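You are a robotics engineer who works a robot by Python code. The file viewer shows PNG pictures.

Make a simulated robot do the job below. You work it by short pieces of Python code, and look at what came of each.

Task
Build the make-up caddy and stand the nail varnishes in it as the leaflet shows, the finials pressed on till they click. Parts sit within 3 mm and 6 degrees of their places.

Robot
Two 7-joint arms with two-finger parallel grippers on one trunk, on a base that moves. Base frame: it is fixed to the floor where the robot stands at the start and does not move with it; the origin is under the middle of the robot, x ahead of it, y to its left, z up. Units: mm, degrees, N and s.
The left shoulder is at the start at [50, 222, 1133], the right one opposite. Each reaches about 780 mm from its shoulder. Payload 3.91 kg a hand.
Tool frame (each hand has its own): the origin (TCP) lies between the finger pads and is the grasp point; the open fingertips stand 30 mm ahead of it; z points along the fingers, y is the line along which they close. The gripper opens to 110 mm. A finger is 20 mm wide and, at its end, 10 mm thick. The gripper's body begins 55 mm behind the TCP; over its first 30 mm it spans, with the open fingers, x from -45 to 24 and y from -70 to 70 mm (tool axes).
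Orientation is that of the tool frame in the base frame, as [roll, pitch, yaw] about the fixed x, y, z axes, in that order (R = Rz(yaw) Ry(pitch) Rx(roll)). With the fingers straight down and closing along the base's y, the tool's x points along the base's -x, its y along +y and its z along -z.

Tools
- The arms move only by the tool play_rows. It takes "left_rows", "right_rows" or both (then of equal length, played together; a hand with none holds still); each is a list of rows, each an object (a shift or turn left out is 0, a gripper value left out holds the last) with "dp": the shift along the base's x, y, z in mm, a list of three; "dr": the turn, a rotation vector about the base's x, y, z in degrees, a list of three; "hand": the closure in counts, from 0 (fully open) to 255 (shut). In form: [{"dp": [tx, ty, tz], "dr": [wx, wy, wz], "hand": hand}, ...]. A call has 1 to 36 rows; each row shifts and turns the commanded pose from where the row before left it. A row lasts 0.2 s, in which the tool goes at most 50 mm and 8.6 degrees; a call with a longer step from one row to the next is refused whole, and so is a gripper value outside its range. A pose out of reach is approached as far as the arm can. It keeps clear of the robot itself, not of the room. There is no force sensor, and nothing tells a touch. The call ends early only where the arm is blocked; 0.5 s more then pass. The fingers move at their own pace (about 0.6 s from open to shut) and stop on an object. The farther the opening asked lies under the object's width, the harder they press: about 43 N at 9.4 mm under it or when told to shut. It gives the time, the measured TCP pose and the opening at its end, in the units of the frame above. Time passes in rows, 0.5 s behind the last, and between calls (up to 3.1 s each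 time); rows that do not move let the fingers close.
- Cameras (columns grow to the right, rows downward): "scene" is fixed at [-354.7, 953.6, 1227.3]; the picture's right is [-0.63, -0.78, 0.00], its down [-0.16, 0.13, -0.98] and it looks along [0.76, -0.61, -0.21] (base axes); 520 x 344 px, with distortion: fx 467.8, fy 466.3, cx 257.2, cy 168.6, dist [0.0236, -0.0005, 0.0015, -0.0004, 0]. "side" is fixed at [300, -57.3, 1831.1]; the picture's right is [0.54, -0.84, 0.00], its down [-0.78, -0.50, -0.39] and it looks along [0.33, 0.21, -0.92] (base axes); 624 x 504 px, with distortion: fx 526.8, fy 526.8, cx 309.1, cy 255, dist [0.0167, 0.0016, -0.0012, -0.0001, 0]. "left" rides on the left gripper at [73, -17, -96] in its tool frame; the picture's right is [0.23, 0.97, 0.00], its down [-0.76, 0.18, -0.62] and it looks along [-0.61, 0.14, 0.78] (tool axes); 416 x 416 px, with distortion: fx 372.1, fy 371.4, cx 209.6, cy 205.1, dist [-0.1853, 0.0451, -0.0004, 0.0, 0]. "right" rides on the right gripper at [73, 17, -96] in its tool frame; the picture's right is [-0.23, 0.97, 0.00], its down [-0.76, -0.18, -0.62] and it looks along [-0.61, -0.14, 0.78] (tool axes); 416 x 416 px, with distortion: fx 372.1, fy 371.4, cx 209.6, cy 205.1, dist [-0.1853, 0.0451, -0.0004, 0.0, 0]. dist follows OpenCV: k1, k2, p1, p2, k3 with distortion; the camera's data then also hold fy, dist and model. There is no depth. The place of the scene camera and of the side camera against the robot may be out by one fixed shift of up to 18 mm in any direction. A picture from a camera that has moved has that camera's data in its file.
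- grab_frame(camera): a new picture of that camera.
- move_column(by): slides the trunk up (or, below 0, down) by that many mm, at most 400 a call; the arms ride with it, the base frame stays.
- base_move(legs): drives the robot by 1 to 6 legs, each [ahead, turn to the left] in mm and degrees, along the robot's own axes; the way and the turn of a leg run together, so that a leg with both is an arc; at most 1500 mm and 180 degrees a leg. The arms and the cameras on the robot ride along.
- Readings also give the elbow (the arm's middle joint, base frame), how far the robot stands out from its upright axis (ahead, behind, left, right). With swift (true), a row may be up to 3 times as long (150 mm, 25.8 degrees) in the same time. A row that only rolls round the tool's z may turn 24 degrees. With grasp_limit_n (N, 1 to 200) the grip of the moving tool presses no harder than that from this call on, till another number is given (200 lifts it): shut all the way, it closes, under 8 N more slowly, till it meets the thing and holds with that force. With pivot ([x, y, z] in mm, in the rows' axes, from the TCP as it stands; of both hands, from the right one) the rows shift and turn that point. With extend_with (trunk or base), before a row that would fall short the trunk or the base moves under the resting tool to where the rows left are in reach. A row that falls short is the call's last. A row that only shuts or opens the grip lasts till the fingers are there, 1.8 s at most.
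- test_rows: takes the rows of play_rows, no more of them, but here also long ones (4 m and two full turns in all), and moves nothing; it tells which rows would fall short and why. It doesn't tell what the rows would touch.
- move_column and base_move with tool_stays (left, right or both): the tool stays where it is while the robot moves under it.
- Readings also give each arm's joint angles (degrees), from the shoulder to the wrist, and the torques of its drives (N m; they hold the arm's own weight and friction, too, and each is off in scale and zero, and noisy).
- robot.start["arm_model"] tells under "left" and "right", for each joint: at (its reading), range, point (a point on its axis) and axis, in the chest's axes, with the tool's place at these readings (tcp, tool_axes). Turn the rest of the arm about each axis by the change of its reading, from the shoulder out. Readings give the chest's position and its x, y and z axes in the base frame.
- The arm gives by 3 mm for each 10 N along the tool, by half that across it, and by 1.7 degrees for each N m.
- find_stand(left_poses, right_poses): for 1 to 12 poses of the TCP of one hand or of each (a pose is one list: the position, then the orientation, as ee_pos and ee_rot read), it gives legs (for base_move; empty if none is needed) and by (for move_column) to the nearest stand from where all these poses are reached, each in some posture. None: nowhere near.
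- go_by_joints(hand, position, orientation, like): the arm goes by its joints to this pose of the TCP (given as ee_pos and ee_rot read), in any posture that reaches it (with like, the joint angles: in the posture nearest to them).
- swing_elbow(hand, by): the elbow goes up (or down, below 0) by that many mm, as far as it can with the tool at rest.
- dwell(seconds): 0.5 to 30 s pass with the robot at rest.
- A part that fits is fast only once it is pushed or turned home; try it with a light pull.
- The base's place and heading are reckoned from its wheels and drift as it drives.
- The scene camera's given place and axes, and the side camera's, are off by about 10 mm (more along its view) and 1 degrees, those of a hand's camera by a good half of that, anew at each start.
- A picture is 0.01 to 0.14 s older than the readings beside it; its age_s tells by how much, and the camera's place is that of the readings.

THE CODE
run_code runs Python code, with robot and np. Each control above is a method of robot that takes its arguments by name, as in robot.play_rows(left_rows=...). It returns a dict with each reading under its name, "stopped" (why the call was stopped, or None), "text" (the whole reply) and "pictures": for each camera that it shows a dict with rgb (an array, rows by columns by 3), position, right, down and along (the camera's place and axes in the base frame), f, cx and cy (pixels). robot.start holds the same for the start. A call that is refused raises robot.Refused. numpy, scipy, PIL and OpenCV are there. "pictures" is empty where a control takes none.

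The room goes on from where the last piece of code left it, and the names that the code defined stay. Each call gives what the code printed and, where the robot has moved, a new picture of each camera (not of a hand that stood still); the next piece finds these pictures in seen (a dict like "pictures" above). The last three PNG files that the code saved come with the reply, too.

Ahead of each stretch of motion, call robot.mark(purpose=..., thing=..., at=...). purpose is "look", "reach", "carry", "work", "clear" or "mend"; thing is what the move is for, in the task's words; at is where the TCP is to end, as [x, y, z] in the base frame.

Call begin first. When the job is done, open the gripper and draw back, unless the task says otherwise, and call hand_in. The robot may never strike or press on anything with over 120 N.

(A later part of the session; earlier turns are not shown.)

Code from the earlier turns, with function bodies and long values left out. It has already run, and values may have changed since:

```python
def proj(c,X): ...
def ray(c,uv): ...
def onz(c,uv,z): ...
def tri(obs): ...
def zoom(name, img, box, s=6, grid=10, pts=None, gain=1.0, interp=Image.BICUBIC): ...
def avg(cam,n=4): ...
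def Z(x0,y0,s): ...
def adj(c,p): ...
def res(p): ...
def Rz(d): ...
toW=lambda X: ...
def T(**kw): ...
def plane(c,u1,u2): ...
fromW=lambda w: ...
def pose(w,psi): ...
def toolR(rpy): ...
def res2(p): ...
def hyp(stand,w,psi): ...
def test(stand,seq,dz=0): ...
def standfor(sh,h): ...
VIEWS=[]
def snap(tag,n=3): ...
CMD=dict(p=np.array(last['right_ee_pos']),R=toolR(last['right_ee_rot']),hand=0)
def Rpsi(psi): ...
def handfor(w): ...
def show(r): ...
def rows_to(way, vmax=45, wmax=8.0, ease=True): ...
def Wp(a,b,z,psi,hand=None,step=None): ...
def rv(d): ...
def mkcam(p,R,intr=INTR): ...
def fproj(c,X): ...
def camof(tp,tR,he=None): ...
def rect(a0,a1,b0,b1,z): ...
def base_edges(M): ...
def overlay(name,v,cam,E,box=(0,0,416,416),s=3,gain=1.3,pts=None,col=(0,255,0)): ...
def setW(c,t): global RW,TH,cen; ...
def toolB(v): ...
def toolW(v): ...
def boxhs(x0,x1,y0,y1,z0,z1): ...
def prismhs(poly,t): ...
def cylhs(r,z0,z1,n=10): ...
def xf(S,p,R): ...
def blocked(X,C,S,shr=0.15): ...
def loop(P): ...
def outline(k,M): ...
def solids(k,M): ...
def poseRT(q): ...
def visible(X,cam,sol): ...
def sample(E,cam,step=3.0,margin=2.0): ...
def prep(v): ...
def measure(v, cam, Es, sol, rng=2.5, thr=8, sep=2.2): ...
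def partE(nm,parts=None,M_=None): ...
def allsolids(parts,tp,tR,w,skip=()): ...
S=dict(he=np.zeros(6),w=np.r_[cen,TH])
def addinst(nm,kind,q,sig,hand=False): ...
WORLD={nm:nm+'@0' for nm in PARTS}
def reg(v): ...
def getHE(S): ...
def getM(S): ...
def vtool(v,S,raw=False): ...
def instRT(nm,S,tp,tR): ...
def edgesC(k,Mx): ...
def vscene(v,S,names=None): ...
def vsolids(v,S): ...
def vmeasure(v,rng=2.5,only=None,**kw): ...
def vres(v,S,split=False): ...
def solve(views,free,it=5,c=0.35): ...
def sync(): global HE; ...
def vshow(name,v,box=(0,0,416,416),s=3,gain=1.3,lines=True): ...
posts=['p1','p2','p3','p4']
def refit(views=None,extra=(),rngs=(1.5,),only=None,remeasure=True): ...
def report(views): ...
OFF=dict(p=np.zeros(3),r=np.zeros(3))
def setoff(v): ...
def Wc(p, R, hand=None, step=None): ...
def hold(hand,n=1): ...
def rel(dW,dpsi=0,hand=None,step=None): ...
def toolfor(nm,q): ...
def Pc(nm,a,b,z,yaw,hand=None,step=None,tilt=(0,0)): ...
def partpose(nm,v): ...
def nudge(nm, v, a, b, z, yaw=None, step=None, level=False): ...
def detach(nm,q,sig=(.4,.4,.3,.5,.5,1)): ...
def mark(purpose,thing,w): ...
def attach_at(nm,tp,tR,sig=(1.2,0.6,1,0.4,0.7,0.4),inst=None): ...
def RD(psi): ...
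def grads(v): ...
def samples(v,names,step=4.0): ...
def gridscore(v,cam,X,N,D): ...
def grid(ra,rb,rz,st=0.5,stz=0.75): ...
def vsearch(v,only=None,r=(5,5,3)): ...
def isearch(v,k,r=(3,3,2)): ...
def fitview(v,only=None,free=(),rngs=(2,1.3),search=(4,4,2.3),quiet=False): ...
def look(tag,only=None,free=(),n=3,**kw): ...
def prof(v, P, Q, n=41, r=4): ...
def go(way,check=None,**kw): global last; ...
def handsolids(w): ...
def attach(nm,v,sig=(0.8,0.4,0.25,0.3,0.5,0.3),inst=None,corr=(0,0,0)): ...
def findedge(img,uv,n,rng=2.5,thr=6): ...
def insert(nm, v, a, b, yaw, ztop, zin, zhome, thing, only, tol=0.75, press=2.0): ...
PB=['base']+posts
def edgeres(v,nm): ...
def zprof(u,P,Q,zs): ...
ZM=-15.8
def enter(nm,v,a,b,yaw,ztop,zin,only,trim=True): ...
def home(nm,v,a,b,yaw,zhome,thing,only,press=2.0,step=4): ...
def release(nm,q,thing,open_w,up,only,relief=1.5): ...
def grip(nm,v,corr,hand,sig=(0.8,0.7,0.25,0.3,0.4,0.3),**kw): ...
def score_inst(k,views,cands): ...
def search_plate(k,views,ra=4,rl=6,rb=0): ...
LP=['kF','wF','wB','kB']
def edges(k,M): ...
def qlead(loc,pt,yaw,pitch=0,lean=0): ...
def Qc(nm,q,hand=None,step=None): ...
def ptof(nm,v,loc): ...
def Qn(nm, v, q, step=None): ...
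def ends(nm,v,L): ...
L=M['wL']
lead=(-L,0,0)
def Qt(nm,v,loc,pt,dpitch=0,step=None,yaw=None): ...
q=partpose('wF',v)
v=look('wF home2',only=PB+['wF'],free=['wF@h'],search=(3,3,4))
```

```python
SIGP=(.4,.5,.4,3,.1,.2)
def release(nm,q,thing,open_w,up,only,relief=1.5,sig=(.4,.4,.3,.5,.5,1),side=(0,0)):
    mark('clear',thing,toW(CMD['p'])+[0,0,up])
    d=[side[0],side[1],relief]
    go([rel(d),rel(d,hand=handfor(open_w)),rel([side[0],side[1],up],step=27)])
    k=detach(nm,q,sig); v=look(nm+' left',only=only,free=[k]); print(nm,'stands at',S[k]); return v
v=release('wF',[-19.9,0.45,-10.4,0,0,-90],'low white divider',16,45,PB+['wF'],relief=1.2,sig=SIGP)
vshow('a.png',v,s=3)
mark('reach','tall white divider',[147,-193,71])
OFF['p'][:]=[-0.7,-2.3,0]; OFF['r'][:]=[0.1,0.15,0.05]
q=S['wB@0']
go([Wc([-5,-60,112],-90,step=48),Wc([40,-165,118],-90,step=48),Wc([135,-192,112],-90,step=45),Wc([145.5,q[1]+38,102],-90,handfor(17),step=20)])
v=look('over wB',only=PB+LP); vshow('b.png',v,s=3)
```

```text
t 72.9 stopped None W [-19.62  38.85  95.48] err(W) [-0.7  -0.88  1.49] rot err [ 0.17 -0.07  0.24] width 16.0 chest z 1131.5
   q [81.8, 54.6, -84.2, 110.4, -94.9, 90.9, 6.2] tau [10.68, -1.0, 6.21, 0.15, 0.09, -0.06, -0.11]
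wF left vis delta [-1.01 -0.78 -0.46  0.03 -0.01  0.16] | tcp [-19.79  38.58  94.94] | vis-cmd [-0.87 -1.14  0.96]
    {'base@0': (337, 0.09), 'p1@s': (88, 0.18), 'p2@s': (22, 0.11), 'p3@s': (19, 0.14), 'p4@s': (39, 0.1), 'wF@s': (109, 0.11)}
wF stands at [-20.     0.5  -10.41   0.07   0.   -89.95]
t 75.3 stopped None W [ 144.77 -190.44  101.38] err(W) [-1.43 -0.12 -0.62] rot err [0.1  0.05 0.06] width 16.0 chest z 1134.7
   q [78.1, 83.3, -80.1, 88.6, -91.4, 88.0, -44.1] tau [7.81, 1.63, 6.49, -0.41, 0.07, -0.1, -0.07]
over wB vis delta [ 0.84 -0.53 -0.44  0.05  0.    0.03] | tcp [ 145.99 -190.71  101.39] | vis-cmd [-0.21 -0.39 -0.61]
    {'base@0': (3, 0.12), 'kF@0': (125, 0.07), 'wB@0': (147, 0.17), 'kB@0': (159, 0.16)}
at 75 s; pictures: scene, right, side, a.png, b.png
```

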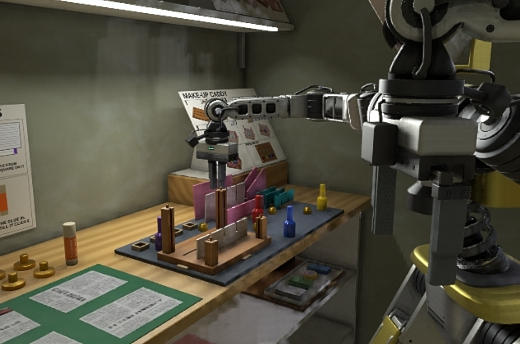

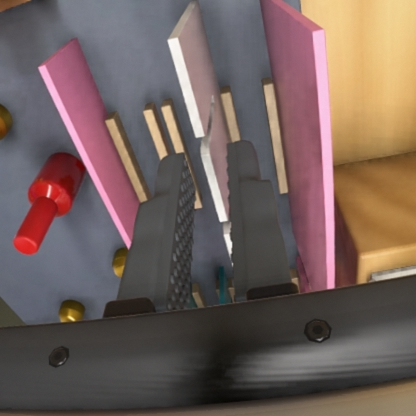

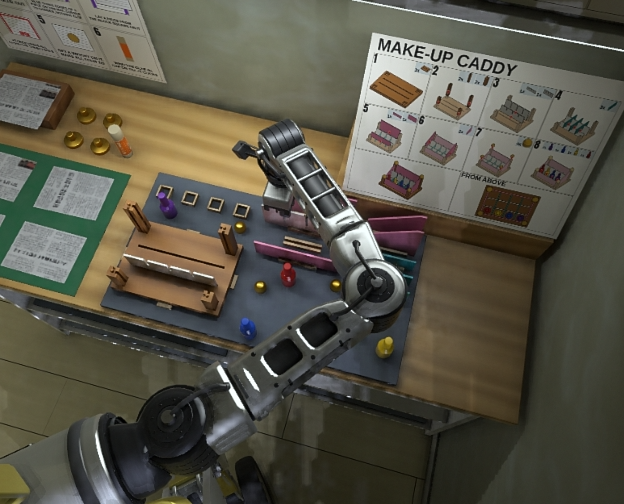

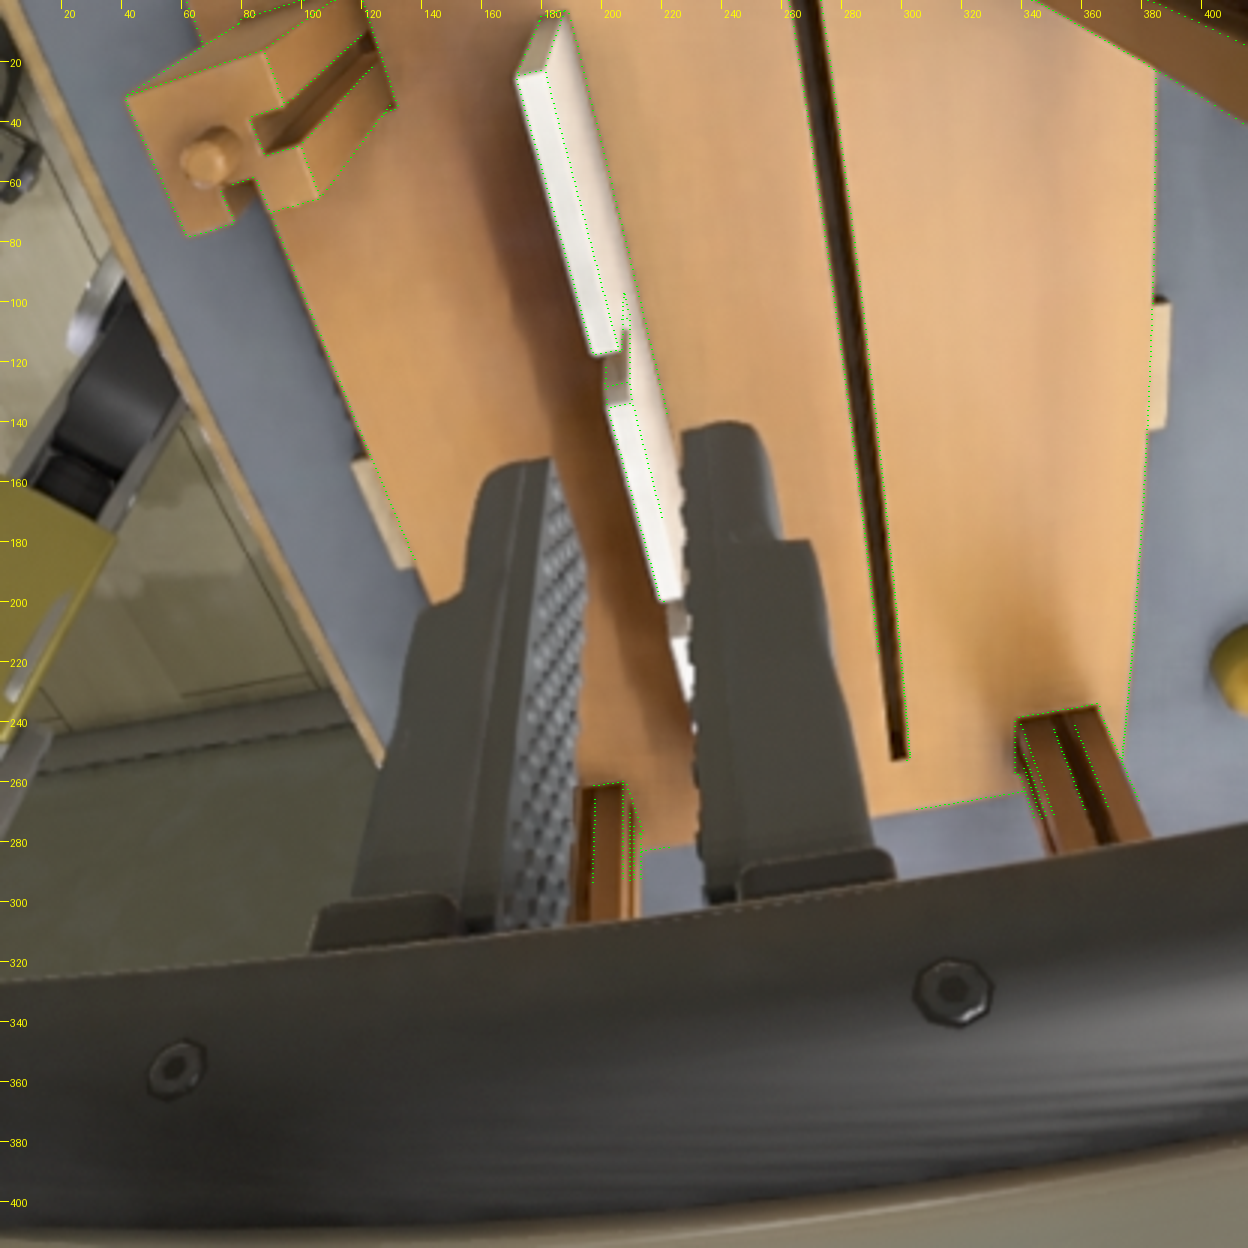

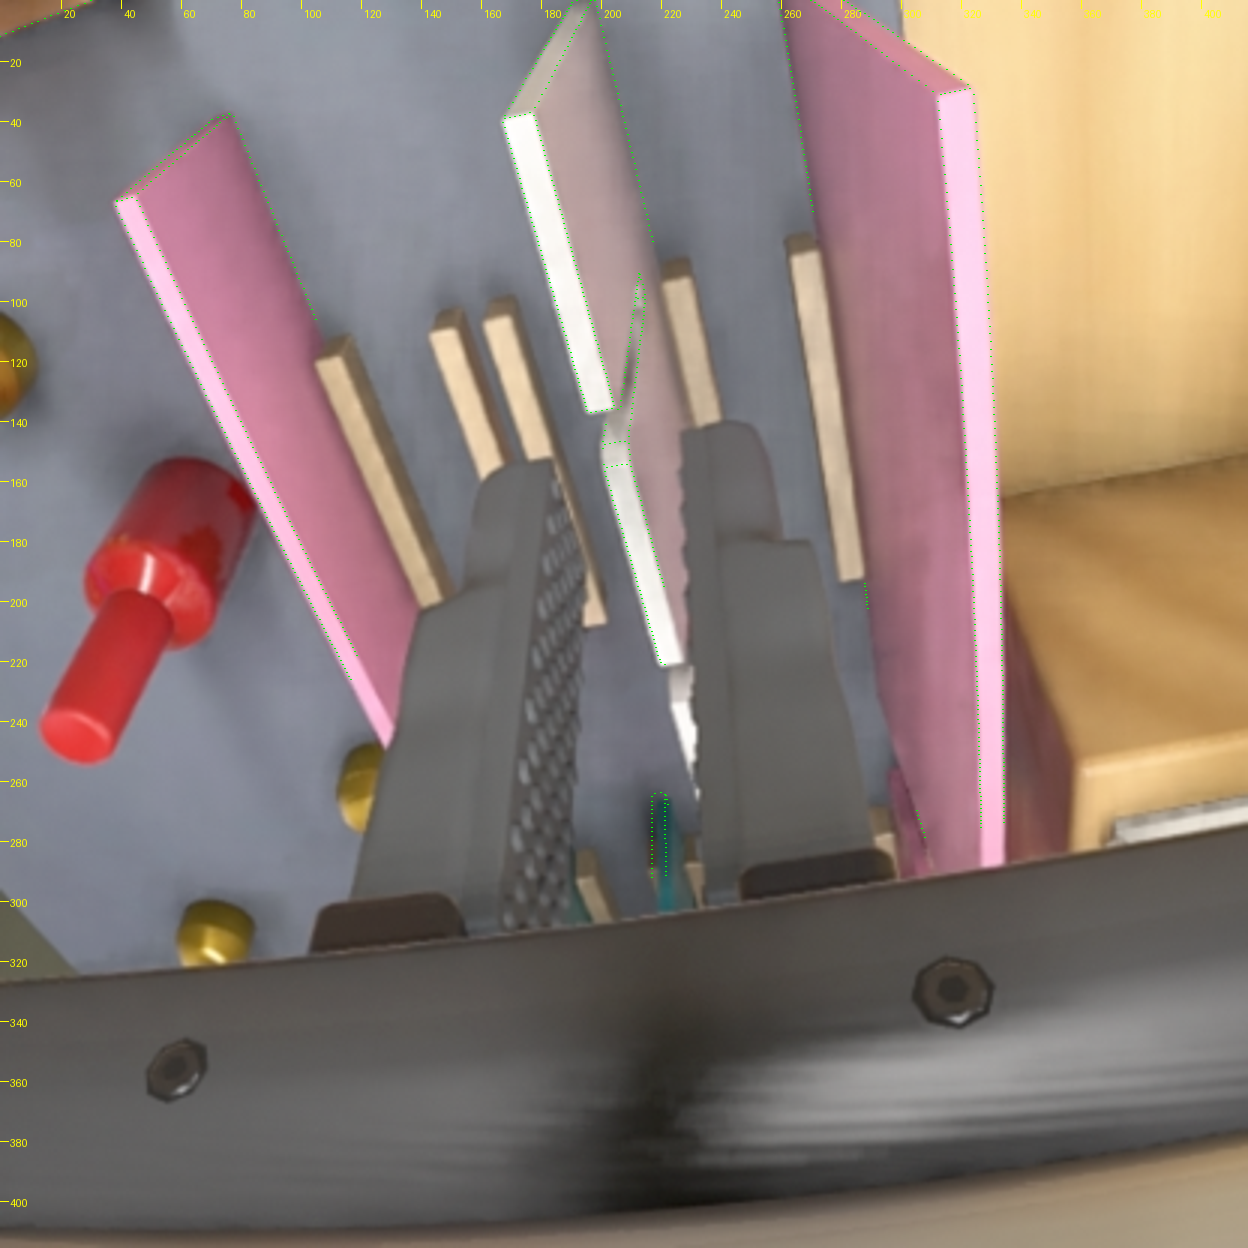

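```python
setoff(v); q=S['wB@0']
go([Wc([146.6,q[1]+41,71],-90,step=16)])
v=look('at wB',only=PB+LP); tp,tR=vtool(v,S)
S['wB@0u']=S['wB@0'].copy(); 
addinst('wB@u','wB',[149.1,q[1],ZM,0,0,-90],[1]*6); WORLD['wB']='wB@u'
grip('wB',v,[148.5-tp[0],0,0],255,sig=(0.7,0.8,0.4,0.6,0.25,0.4))
mark('carry','tall white divider',[20,41,76])
go([rel([0,0,20],step=20),rel([-5,0,60],step=40),rel([-35,0,90],step=42)])
v=look('wB lifted',only=PB+LP,free=['wB@h']); print(S['wB@h']); vshow('a.png',v,s=3)
```

```text
t 76.2 stopped None W [ 145.89 -189.34   71.38] err(W) [-0.92 -0.11 -0.24] rot err [ 0.03 -0.06 -0.18] width 16.0 chest z 1134.7
   q [74.8, 82.5, -81.7, 87.8, -91.9, 83.1, -44.0] tau [7.86, 2.45, 6.66, 0.44, 0.11, -0.13, -0.1]
at wB vis delta [-1.24  0.17 -1.48  0.01  0.06 -0.  ] | tcp [ 146.5  -189.29   71.67] | vis-cmd [-0.3  -0.06  0.06]
    {'base@0': (3, 0.1), 'kF@0': (139, 0.09), 'wB@0': (183, 0.17), 'kB@0': (145, 0.22)}
t 76.9 stopped None W [ 147.97 -190.37   71.38] err(W) [-0.83 -1.13 -0.24] rot err [ 0.03 -0.06 -0.18] width 3.0 chest z 1134.7
   q [74.8, 82.4, -81.6, 87.4, -91.9, 83.0, -44.3] tau [7.96, 1.93, 6.63, 0.28, 0.14, -0.02, -0.13]
seen in hand [-41.2    0.52  87.54 179.91  -0.09 179.91]
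t 78.3 stopped None W [ 112.65 -189.54  162.28] err(W) [-1.15 -0.31  0.66] rot err [ 0.03 -0.06 -0.18] width 3.0 chest z 1134.7
   q [82.0, 87.2, -73.8, 97.6, -89.5, 98.0, -38.9] tau [7.6, 0.12, 6.73, -0.04, 0.16, 0.08, -0.11]
wB lifted vis delta [ 0.39  0.76 -0.08  0.06 -0.04 -0.06] | tcp [ 112.88 -189.64  161.55] | vis-cmd [-0.92 -0.41 -0.06]
    {'base@0': (5, 0.04), 'kF@0': (91, 0.07), 'wB@h': (127, 0.15), 'kB@0': (196, 0.12)}
[-41.29   0.34  87.54 179.84  -0.05 179.86]
at 78 s; pictures: scene, right, side, a.png
```

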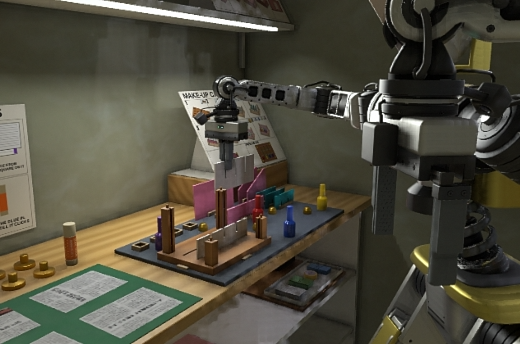

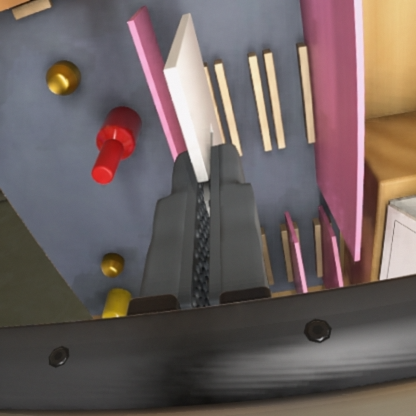

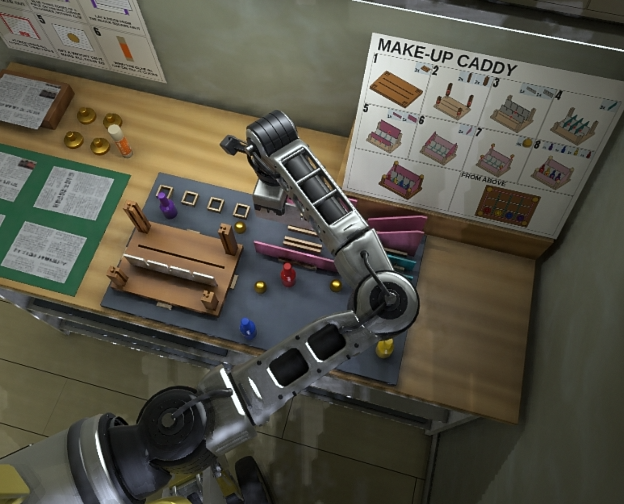

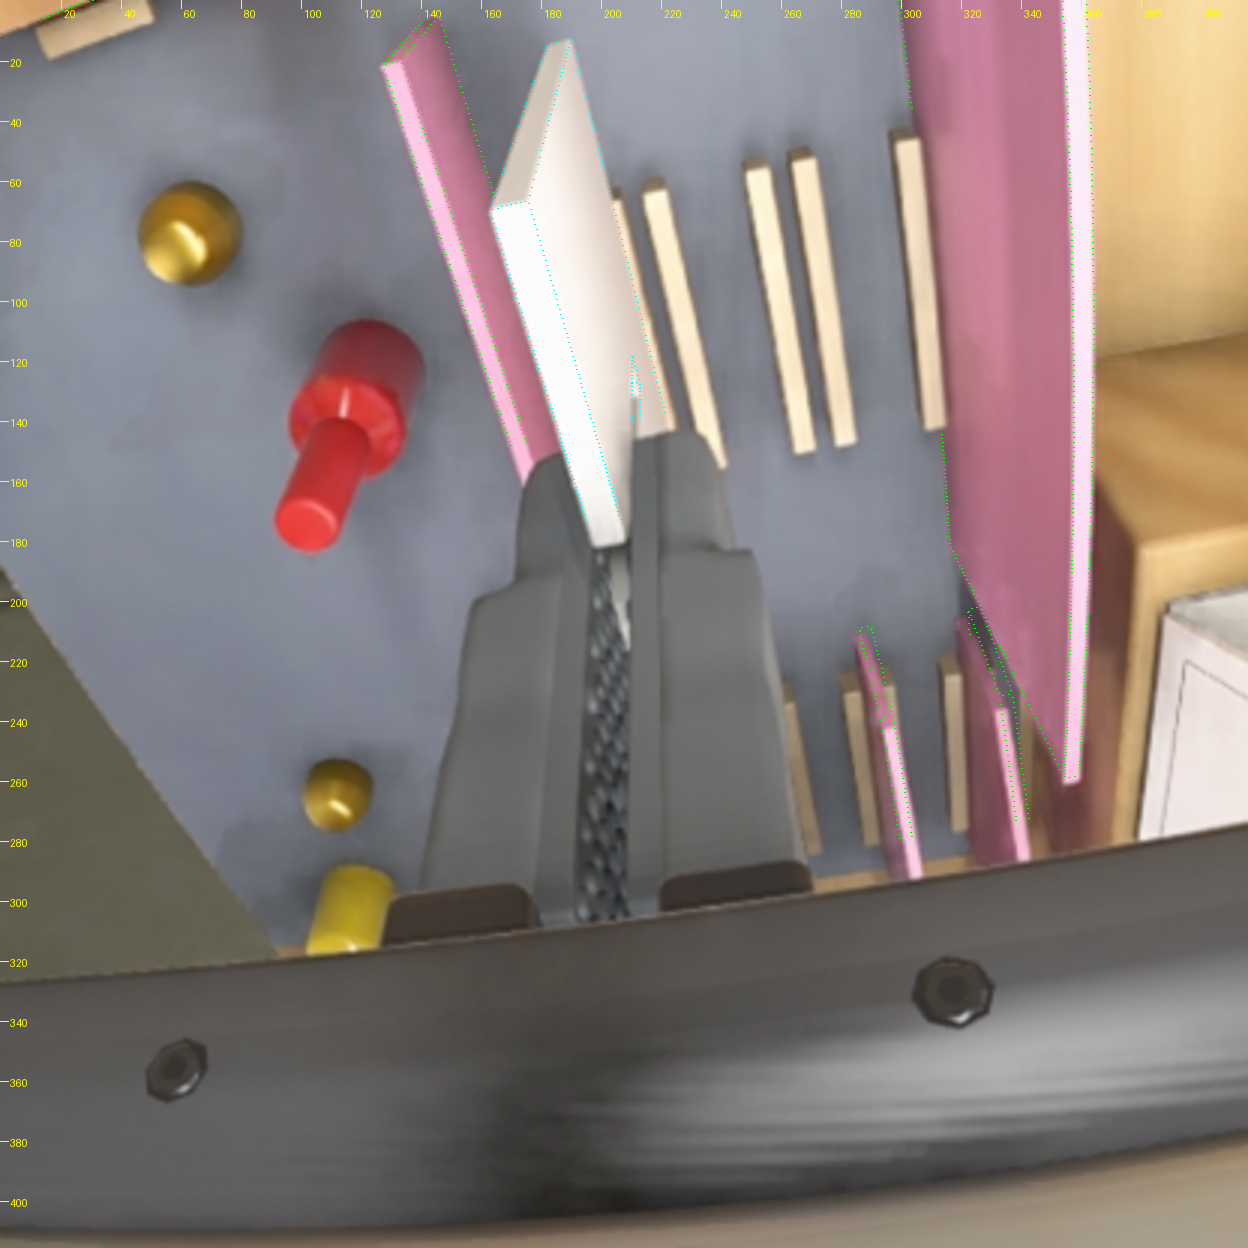

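```python
OFF['p'][:]=[-2.6,-0.3,-0.8]; OFF['r'][:]=[0.05,-0.15,0.2]
go([Qc('wB',[35,-226,74,0,0,-90],step=42),Qc('wB',[19,-185,72,0,-0.5,-90],step=45),Qc('wB',qlead(lead,(19,-40,66),-90,-1),step=48),Qc('wB',qlead(lead,(20,78,32),-90,-1.7),step=45),Qc('wB',qlead(lead,(20,91,16),-90,-2),step=25),Qc('wB',qlead(lead,(20,91,3),-90,-2),step=13)])
CAD=PB+['wF','wB']
v=look('wB hover',only=CAD,free=['wB@h']); ends('wB',v,L); vshow('a.png',v,s=3)
```

```text
t 80.8 stopped None W [22.29 41.59 91.68] err(W) [ 0.18 -1.7  -1.35] rot err [0.2  0.02 0.24] width 3.0 chest z 1134.0
   q [82.0, 52.3, -84.3, 100.0, -95.0, 92.1, -1.7] tau [11.97, 0.5, 6.43, 0.36, 0.01, -0.07, -0.08]
wB hover vis delta [ 0.39 -1.32 -0.56 -0.04 -0.17  0.23] | tcp [21.53 43.45 92.48] | vis-cmd [-0.58  0.17 -0.55]
    {'base@0': (224, 0.08), 'p1@s': (53, 0.18), 'p2@s': (146, 0.3), 'p4@s': (31, 0.2), 'wF@s': (116, 0.1), 'wB@h': (142, 0.09)}
wB hover near [21.74 91.62  3.47] far [ 21.88 -93.24   9.28] lean,pitch,yaw [ -0.2   -1.8  -89.96]
at 81 s; pictures: scene, right, side, a.png
```

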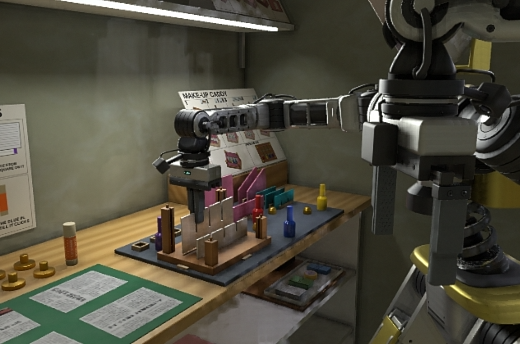

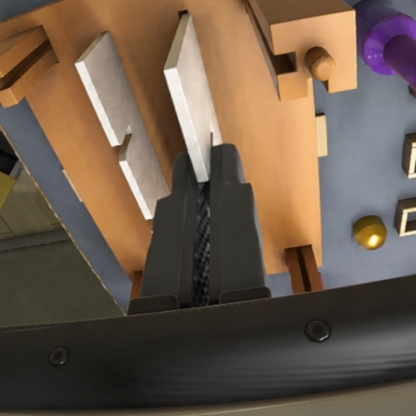

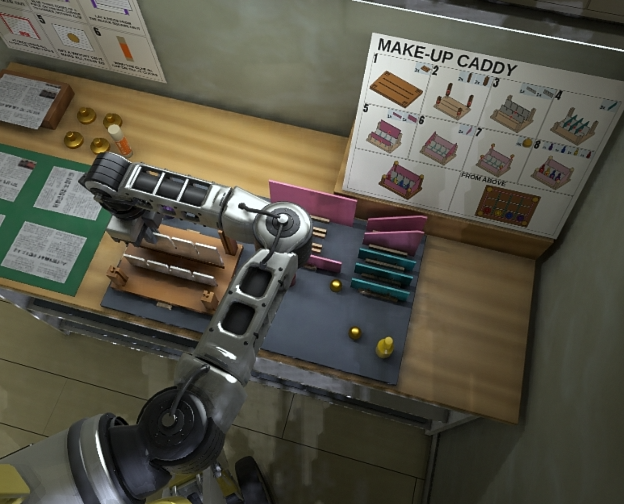

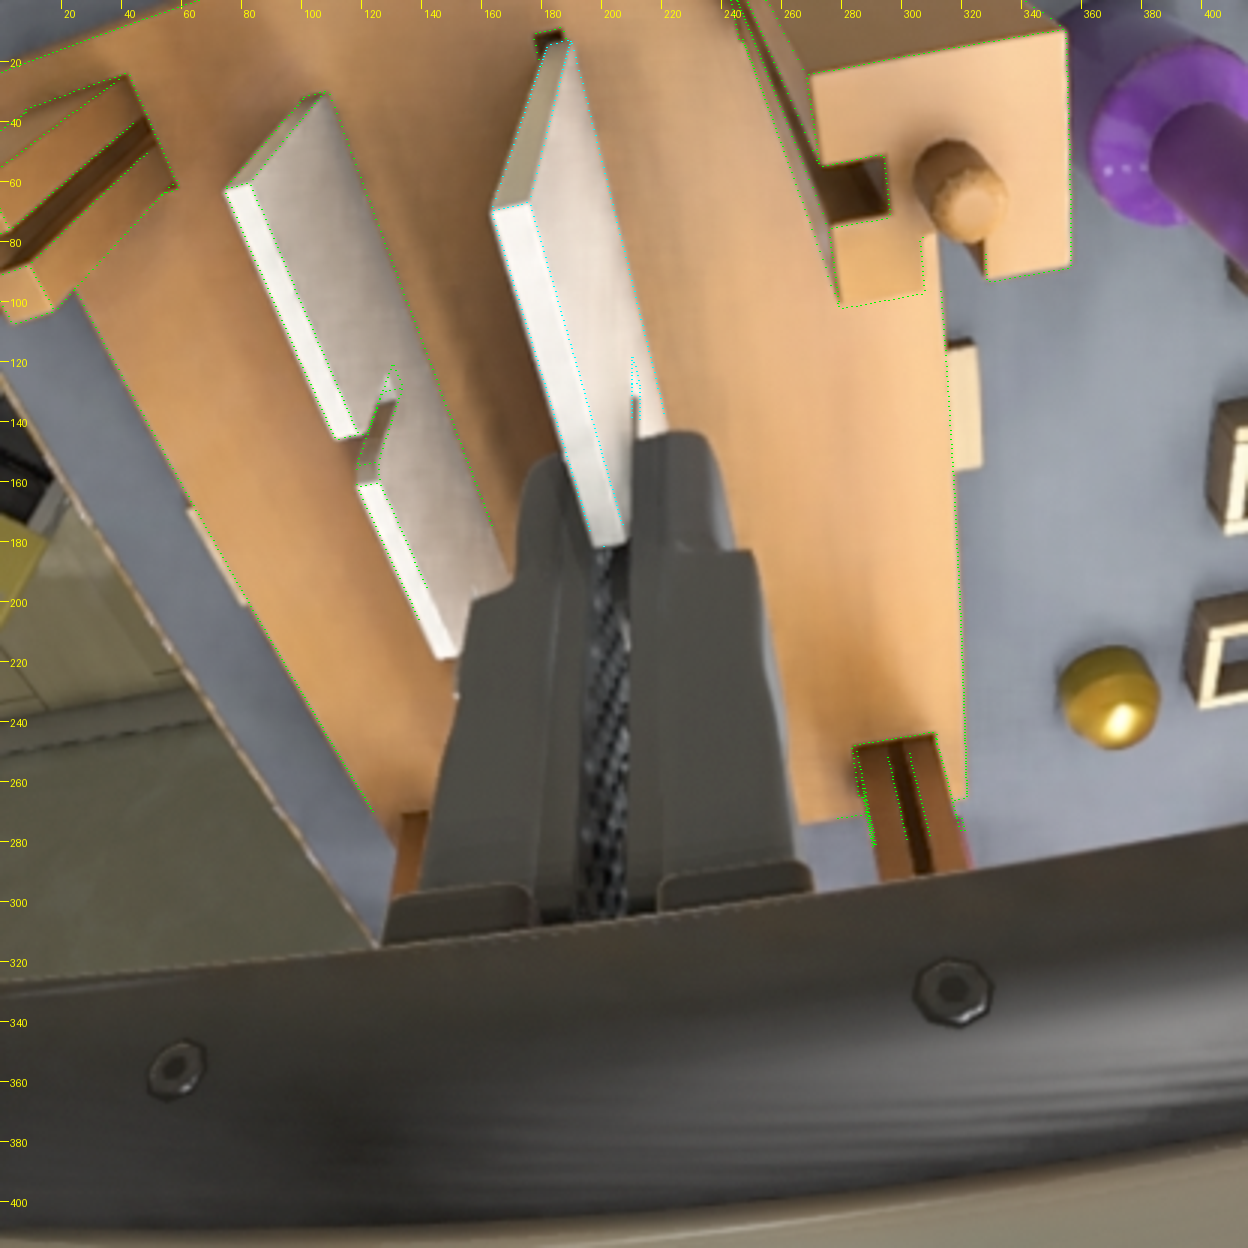

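```python
go([Qt('wB',v,lead,(20.3,91.3,1.8),dpitch=-0.15)])
v=look('wB low',only=CAD); ends('wB',v,L); vshow('a.png',v,(150,0,250,100),8)
```

```text
t 81.4 stopped None W [19.81 43.28 91.58] err(W) [-0.87  0.08  0.09] rot err [ 0.15 -0.38  0.16] width 3.0 chest z 1134.0
   q [81.9, 52.2, -84.5, 100.4, -95.4, 92.3, -1.1] tau [12.53, -0.62, 6.16, -0.29, 0.08, 0.1, -0.08]
wB low vis delta [ 0.19  0.15  0.16  0.   -0.05  0.21] | tcp [19.59 43.18 91.43] | vis-cmd [-1.08 -0.02 -0.05]
    {'base@0': (227, 0.15), 'p1@s': (55, 0.18), 'p2@s': (153, 0.36), 'p4@s': (34, 0.23), 'wF@s': (114, 0.09), 'wB@h': (112, 0.12)}
wB low near [20.3  90.86  2.17] far [ 20.41 -93.97   8.98] lean,pitch,yaw [  0.12  -2.11 -89.96]
at 81 s; pictures: scene, side, a.png
```

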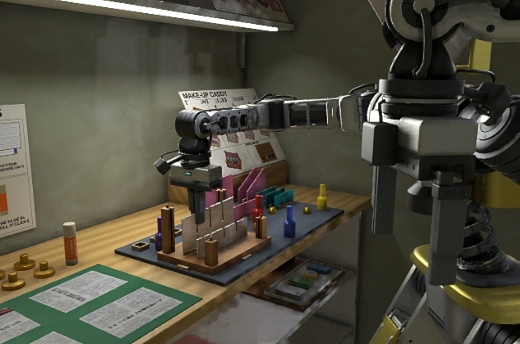

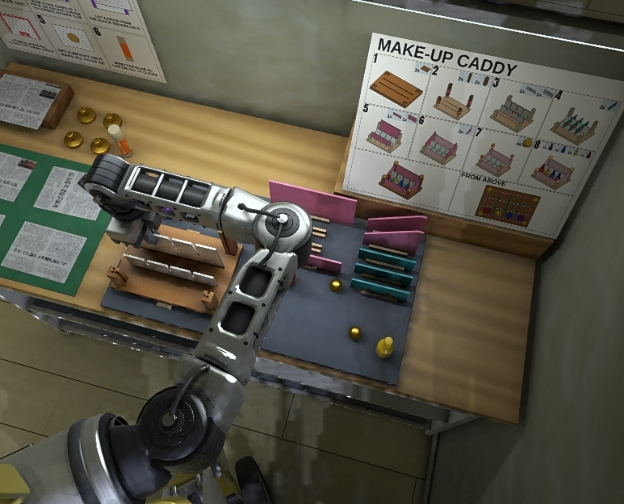

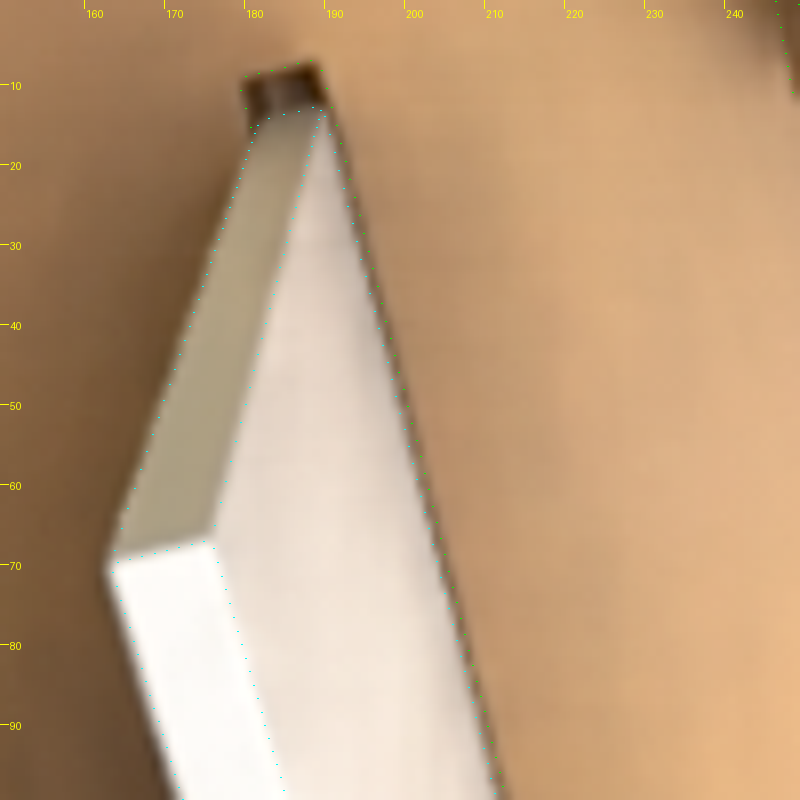

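```python
go([Qt('wB',v,lead,(20.05,91,-1),step=2),Qt('wB',v,lead,(19.9,91.3,-3.8),step=1.5)])
v=look('wB corner',only=CAD,free=['wB@h'],search=(3,3,4)); q=ends('wB',v,L)
n0=ptof('wB',v,lead)
if n0[2]<-2.3:
    go([Qn('wB',v,qlead(lead,(20,93.1,-3.8),-90,-1.7,0)),Qn('wB',v,qlead(lead,(20,93.2,-4),-90,-0.8,0)),Qn('wB',v,qlead(lead,(20,92.9,-4),-90,0,0))])
    v=look('wB level',only=CAD,free=['wB@h'],search=(3,3,4)); ends('wB',v,L)
    if ptof('wB',v,(L,0,0))[2]<-2.2:
        setoff(v); mark('work','tall white divider',[20,42,77])
        go([Qn('wB',v,[20,0.3,-12.3,0,0,-90],step=3)])
        v=look('wB home',only=CAD,free=['wB@h'],search=(3,3,4)); ends('wB',v,L)
vshow('a.png',v,s=3)
```

```text
t 82.6 stopped None W [17.4  43.36 85.48] err(W) [-2.88 -0.28 -0.04] rot err [ 0.05 -0.48  0.16] width 3.0 chest z 1134.0
   q [81.3, 52.0, -84.8, 100.5, -96.0, 91.5, -0.8] tau [11.37, -0.71, 6.17, 0.59, 0.29, -0.08, -0.15]
wB corner vis delta [ 0.05  0.67  0.51 -0.05 -0.02  0.17] | tcp [18.63 43.84 85.14] | vis-cmd [-1.65  0.2  -0.37]
    {'base@0': (255, 0.16), 'p1@s': (53, 0.21), 'p2@s': (173, 0.27), 'p4@s': (27, 0.13), 'wF@s': (117, 0.09), 'wB@h': (112, 0.08)}
wB corner near [19.64 91.48 -4.13] far [ 19.64 -93.34   2.81] lean,pitch,yaw [  0.3   -2.15 -90.  ]
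t 83.4 stopped None W [20.49 41.57 83.18] err(W) [-0.6  -0.18 -0.62] rot err [ 0.   -0.19  0.14] width 3.0 chest z 1134.0
   q [80.5, 53.5, -84.2, 101.1, -95.7, 89.5, -1.8] tau [11.69, 0.23, 7.27, 0.26, 0.04, -0.07, -0.16]
wB level vis delta [-0.25 -0.05 -1.04 -0.02 -0.1   0.16] | tcp [20.15 42.15 83.57] | vis-cmd [-0.94  0.41 -0.23]
    {'base@0': (257, 0.18), 'p1@s': (50, 0.19), 'p2@s': (156, 0.43), 'p4@s': (17, 0.16), 'wF@s': (116, 0.09), 'wB@h': (112, 0.11)}
wB level near [20.3  92.86 -4.04] far [ 20.21 -92.09  -3.4 ] lean,pitch,yaw [ -0.26  -0.2  -90.03]
t 84.3 stopped None W [19.88 40.4  76.98] err(W) [-0.53 -0.96  1.61] rot err [-0.09  0.27  0.11] width 3.0 chest z 1134.1
   q [79.7, 53.8, -84.4, 101.3, -96.3, 88.5, -1.8] tau [11.04, -0.8, 6.06, 0.18, 0.21, -0.06, -0.03]
wB home vis delta [-1.06 -1.39 -0.51 -0.04 -0.07  0.21] | tcp [19.62 40.97 76.86] | vis-cmd [-0.79 -0.39  1.5 ]
    {'base@0': (249, 0.17), 'p1@s': (40, 0.13), 'p2@s': (170, 0.34), 'p4@s': (8, 0.45), 'wF@s': (122, 0.11), 'wB@h': (108, 0.08)}
wB home near [ 19.7   92.14 -10.45] far [ 19.63 -92.81 -10.89] lean,pitch,yaw [ -0.32   0.14 -90.02]
at 84 s; pictures: scene, right, side, a.png
```

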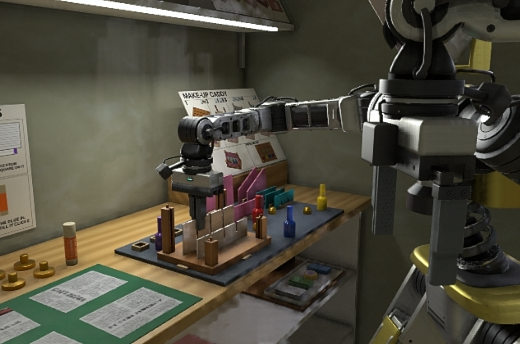

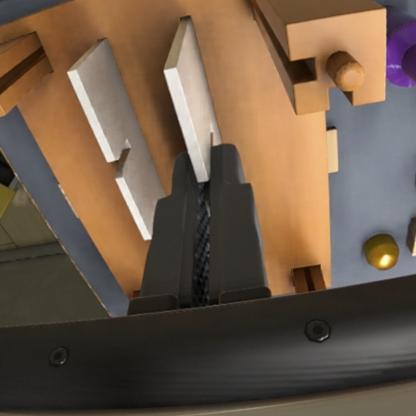

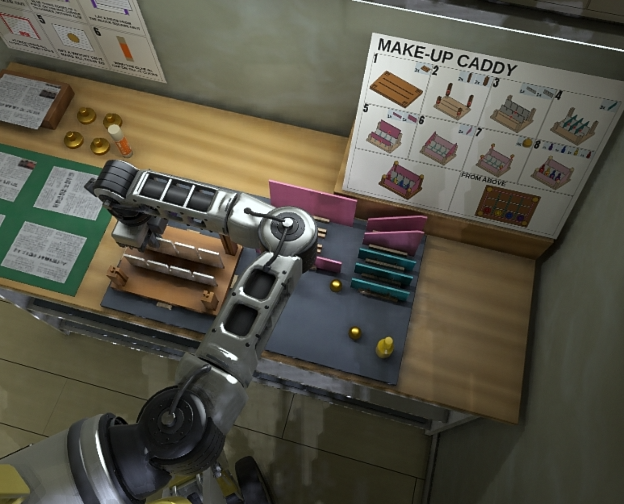

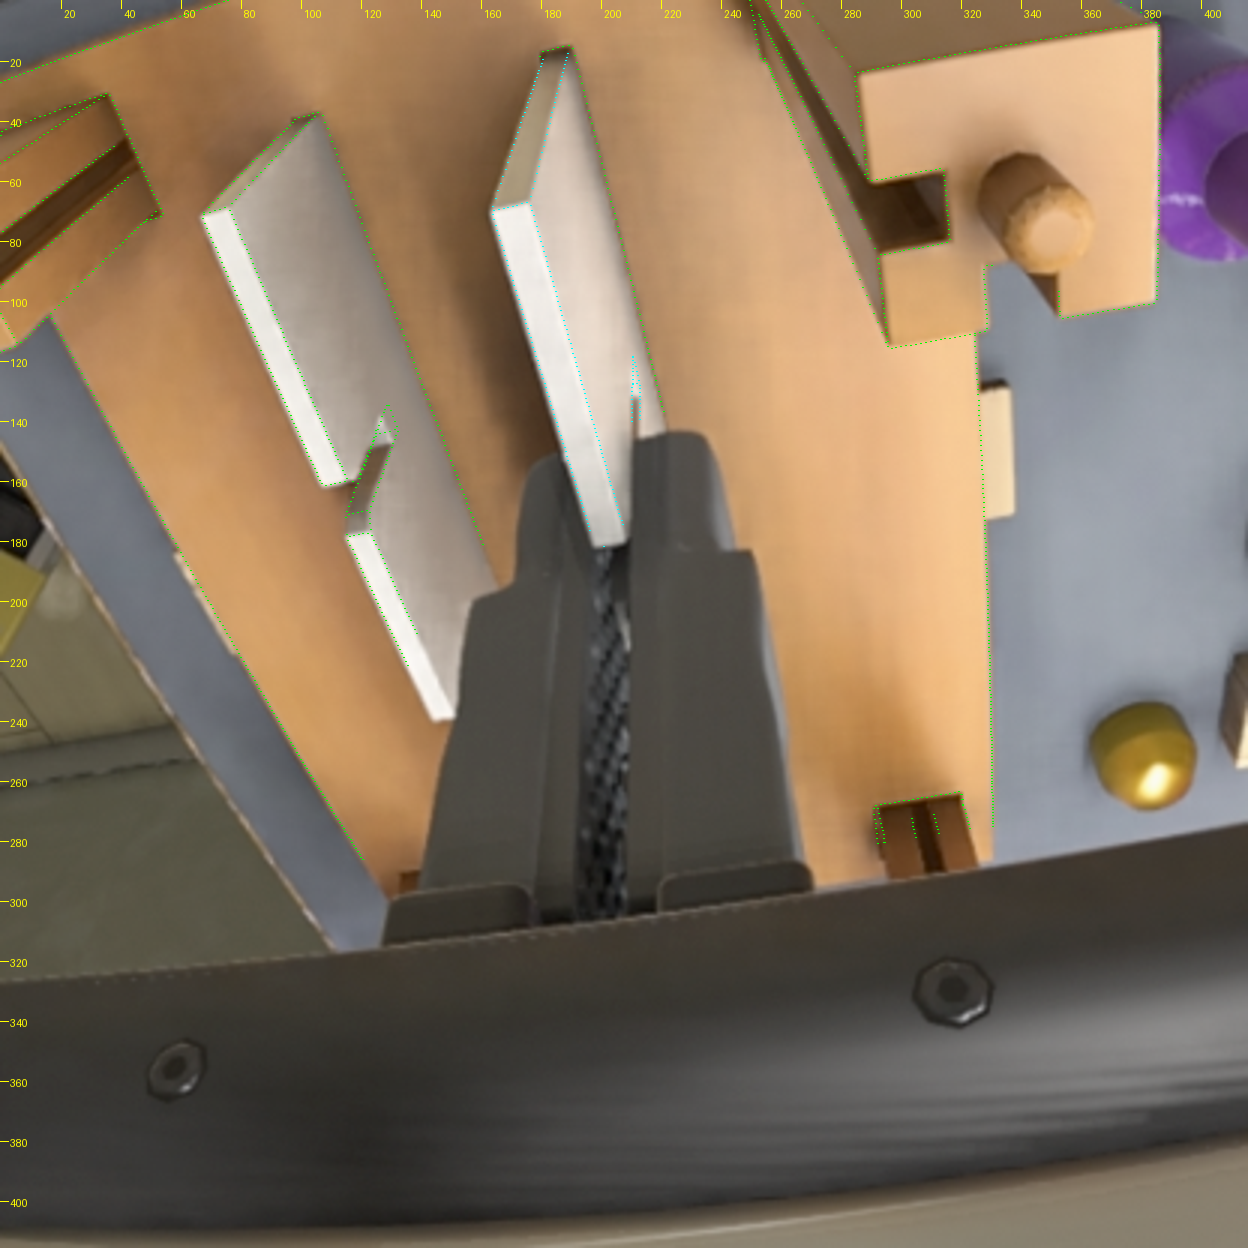

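```python
mark('clear','tall white divider',[20,42,122])
go([rel([0.1,0.8,1.5]),rel([0.1,0.8,1.5])])
go([rel([0,0,0],hand=handfor(16)),rel([0,0,50],step=25)])
k=detach('wB',[19.8,0.2,-10.5,0,0,-90],SIGP); v=look('wB left',only=CAD,free=[k]); print(S[k])
SETP=[p+'@s' for p in posts]
recent=[u for u in VIEWS if u['tag'] in('p2 left','p4 left','p1 left','p3 left','p3 lifted','wF hover','wF left','wB hover','wB level','wB home','wB left','at p1','at wF','at wB','over wB')]
for i in range(2):
    for u in recent: vmeasure(u,1.5,CAD+LP)
    sd=solve(recent,SETP+['wF@s','wB@s','wF@h','wB@h','wF@0','wB@0','kF@0','kB@0','pw','gw','gd','LS','LT','wF','wB','wL','t','pitch','nw','nz']+[u['id'] for u in recent])
sync(); print({k:S[k].round(2).tolist() for k in sd if k[0]!='v'})
vshow('a.png',v,s=3)
```

```text
t 85.0 stopped None W [19.57 41.04 77.38] err(W) [-0.94 -1.13  0.51] rot err [0.01 0.17 0.11] width 3.0 chest z 1134.0
   q [79.8, 53.7, -84.3, 101.4, -96.4, 88.6, -1.6] tau [11.99, 0.08, 6.88, 0.86, 0.41, -0.22, -0.04]
t 86.2 stopped None W [ 18.55  39.59 127.78] err(W) [-1.96 -2.57  0.91] rot err [0.11 0.07 0.01] width 15.9 chest z 1134.0
   q [84.5, 54.1, -81.2, 102.5, -92.2, 94.7, -1.0] tau [11.96, -0.82, 6.78, -0.1, 0.1, -0.02, -0.04]
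wB left vis delta [-1.34  0.55 -0.91 -0.02 -0.05  0.22] | tcp [ 17.88  40.76 127.35] | vis-cmd [-2.63 -1.4   0.48]
    {'base@0': (237, 0.16), 'p1@s': (73, 0.16), 'p2@s': (56, 0.19), 'p4@s': (50, 0.14), 'wF@s': (111, 0.13), 'wB@s': (24, 0.84)}
[ 19.77   0.26 -10.51   0.77  -0.   -89.98]
{'p1@s': [-60.31, 95.41, -10.46, 0.28, -0.02, 90.29], 'p2@s': [59.67, 95.0, -10.06, 0.14, 0.28, -0.17], 'p3@s': [-59.92, -94.75, -10.3, 0.34, -0.19, -179.94], 'p4@s': [60.37, -95.41, -9.84, -0.11, 0.15, -90.01], 'wF@s': [-20.13, 0.48, -10.45, -0.11, 0.01, -89.95], 'wB@s': [19.76, 0.07, -10.51, 1.3, 0.0, -90.08], 'wF@h': [-39.09, 0.36, 61.25, -180.21, -0.05, 179.92], 'wB@h': [-41.17, 0.22, 87.52, 179.75, -0.08, 179.93], 'wF@0': [112.88, -230.68, -15.8, -0.07, 0.0, -90.04], 'wB@0': [149.29, -230.51, -15.75, 3.16, -0.01, -90.05], 'kF@0': [76.95, -230.29, -15.81, 0.13, -0.0, -90.06], 'kB@0': [185.18, -230.44, -15.75, -4.01, 0.07, -89.94], 'pw': [9.83], 'gw': [2.61], 'gd': [4.99], 'LS': [61.2], 'LT': [110.74], 'wF': [54.37], 'wB': [80.73], 'wL': [92.24], 't': [3.8], 'pitch': [47.16], 'nw': [2.39], 'nz': [28.08]}
at 86 s; pictures: scene, right, side, a.png
```

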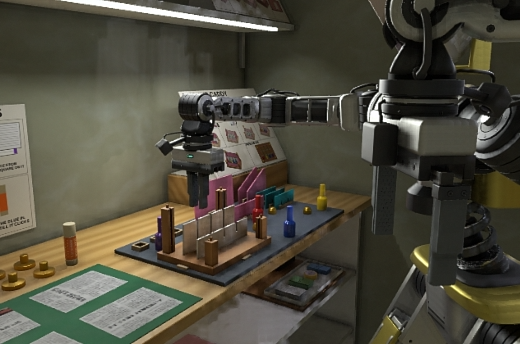

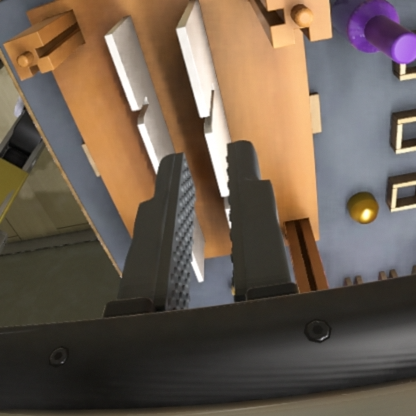

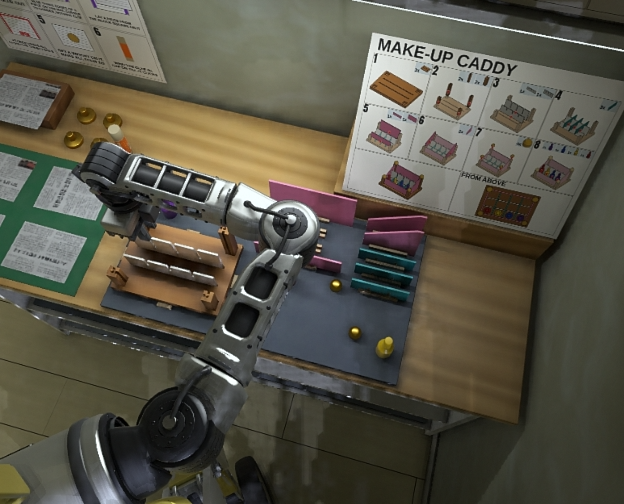

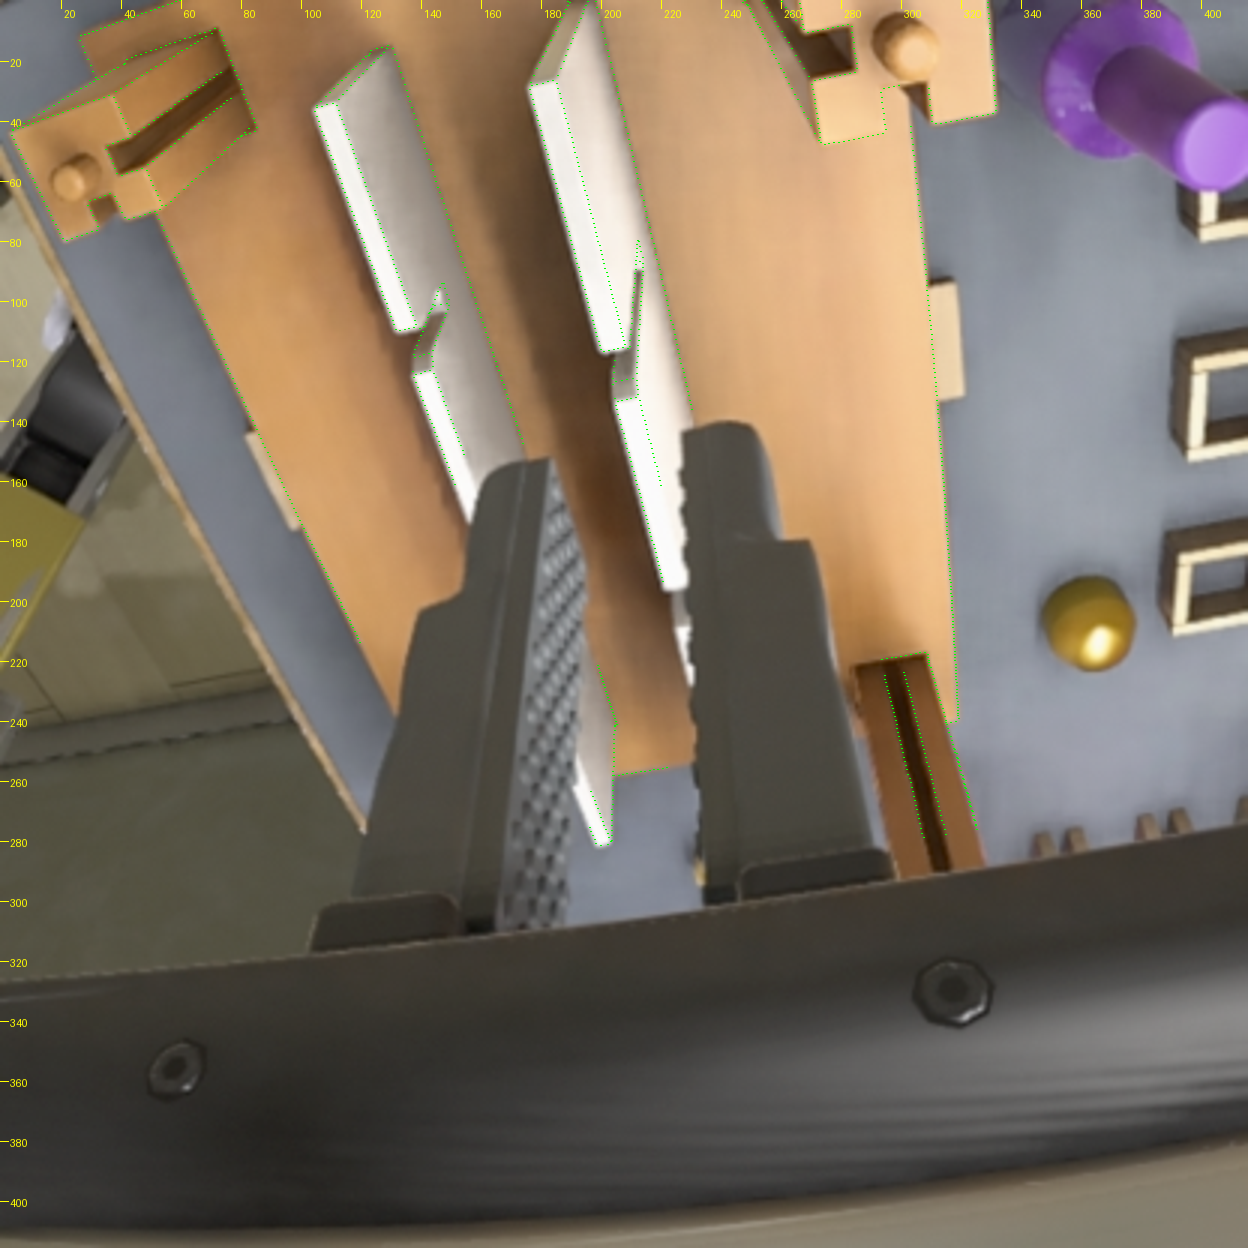

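```python
setoff(v); OFF['p'][:]=[-1,-2,0]
mark('reach','teal divider',[53,-401,42])
go([Wc([5,-60,135],-90,step=48),Wc([15,-170,130],-90,step=48),Wc([45,-335,105],-90,step=45)])
u=snap('to teal'); reg(u)
go([Wc([53,-401,66],-90,step=28)])
v=snap('over t1'); reg(v)
TE=['t1','t2','t3']; SD=['s1','s2']
RV2=[x for x in VIEWS if x['tag'] in('to rack','over wF','wF lifted','wB lifted','over wB','to teal','over t1')]
vshow('a.png',u,s=3); vshow('b.png',v,s=3)
```

```text
t 88.7 stopped None W [  44.39 -334.27  104.58] err(W) [-1.61 -1.27 -0.42] rot err [ 0.37  0.2  -0.13] width 15.9 chest z 1134.5
   q [84.5, 115.5, -90.0, 108.6, -89.0, 84.5, -56.2] tau [1.25, 0.94, 6.88, -0.09, 0.04, 0.07, -0.06]
t 89.7 stopped None W [  54.23 -398.78   64.78] err(W) [ 0.23  0.22 -1.22] rot err [ 0.27  0.2  -0.13] width 15.9 chest z 1134.5
   q [82.6, 117.5, -97.1, 98.2, -88.3, 76.0, -68.9] tau [0.49, 1.32, 6.74, -0.37, 0.05, 0.0, -0.05]
at 90 s; pictures: scene, right, side, a.png, b.png
```

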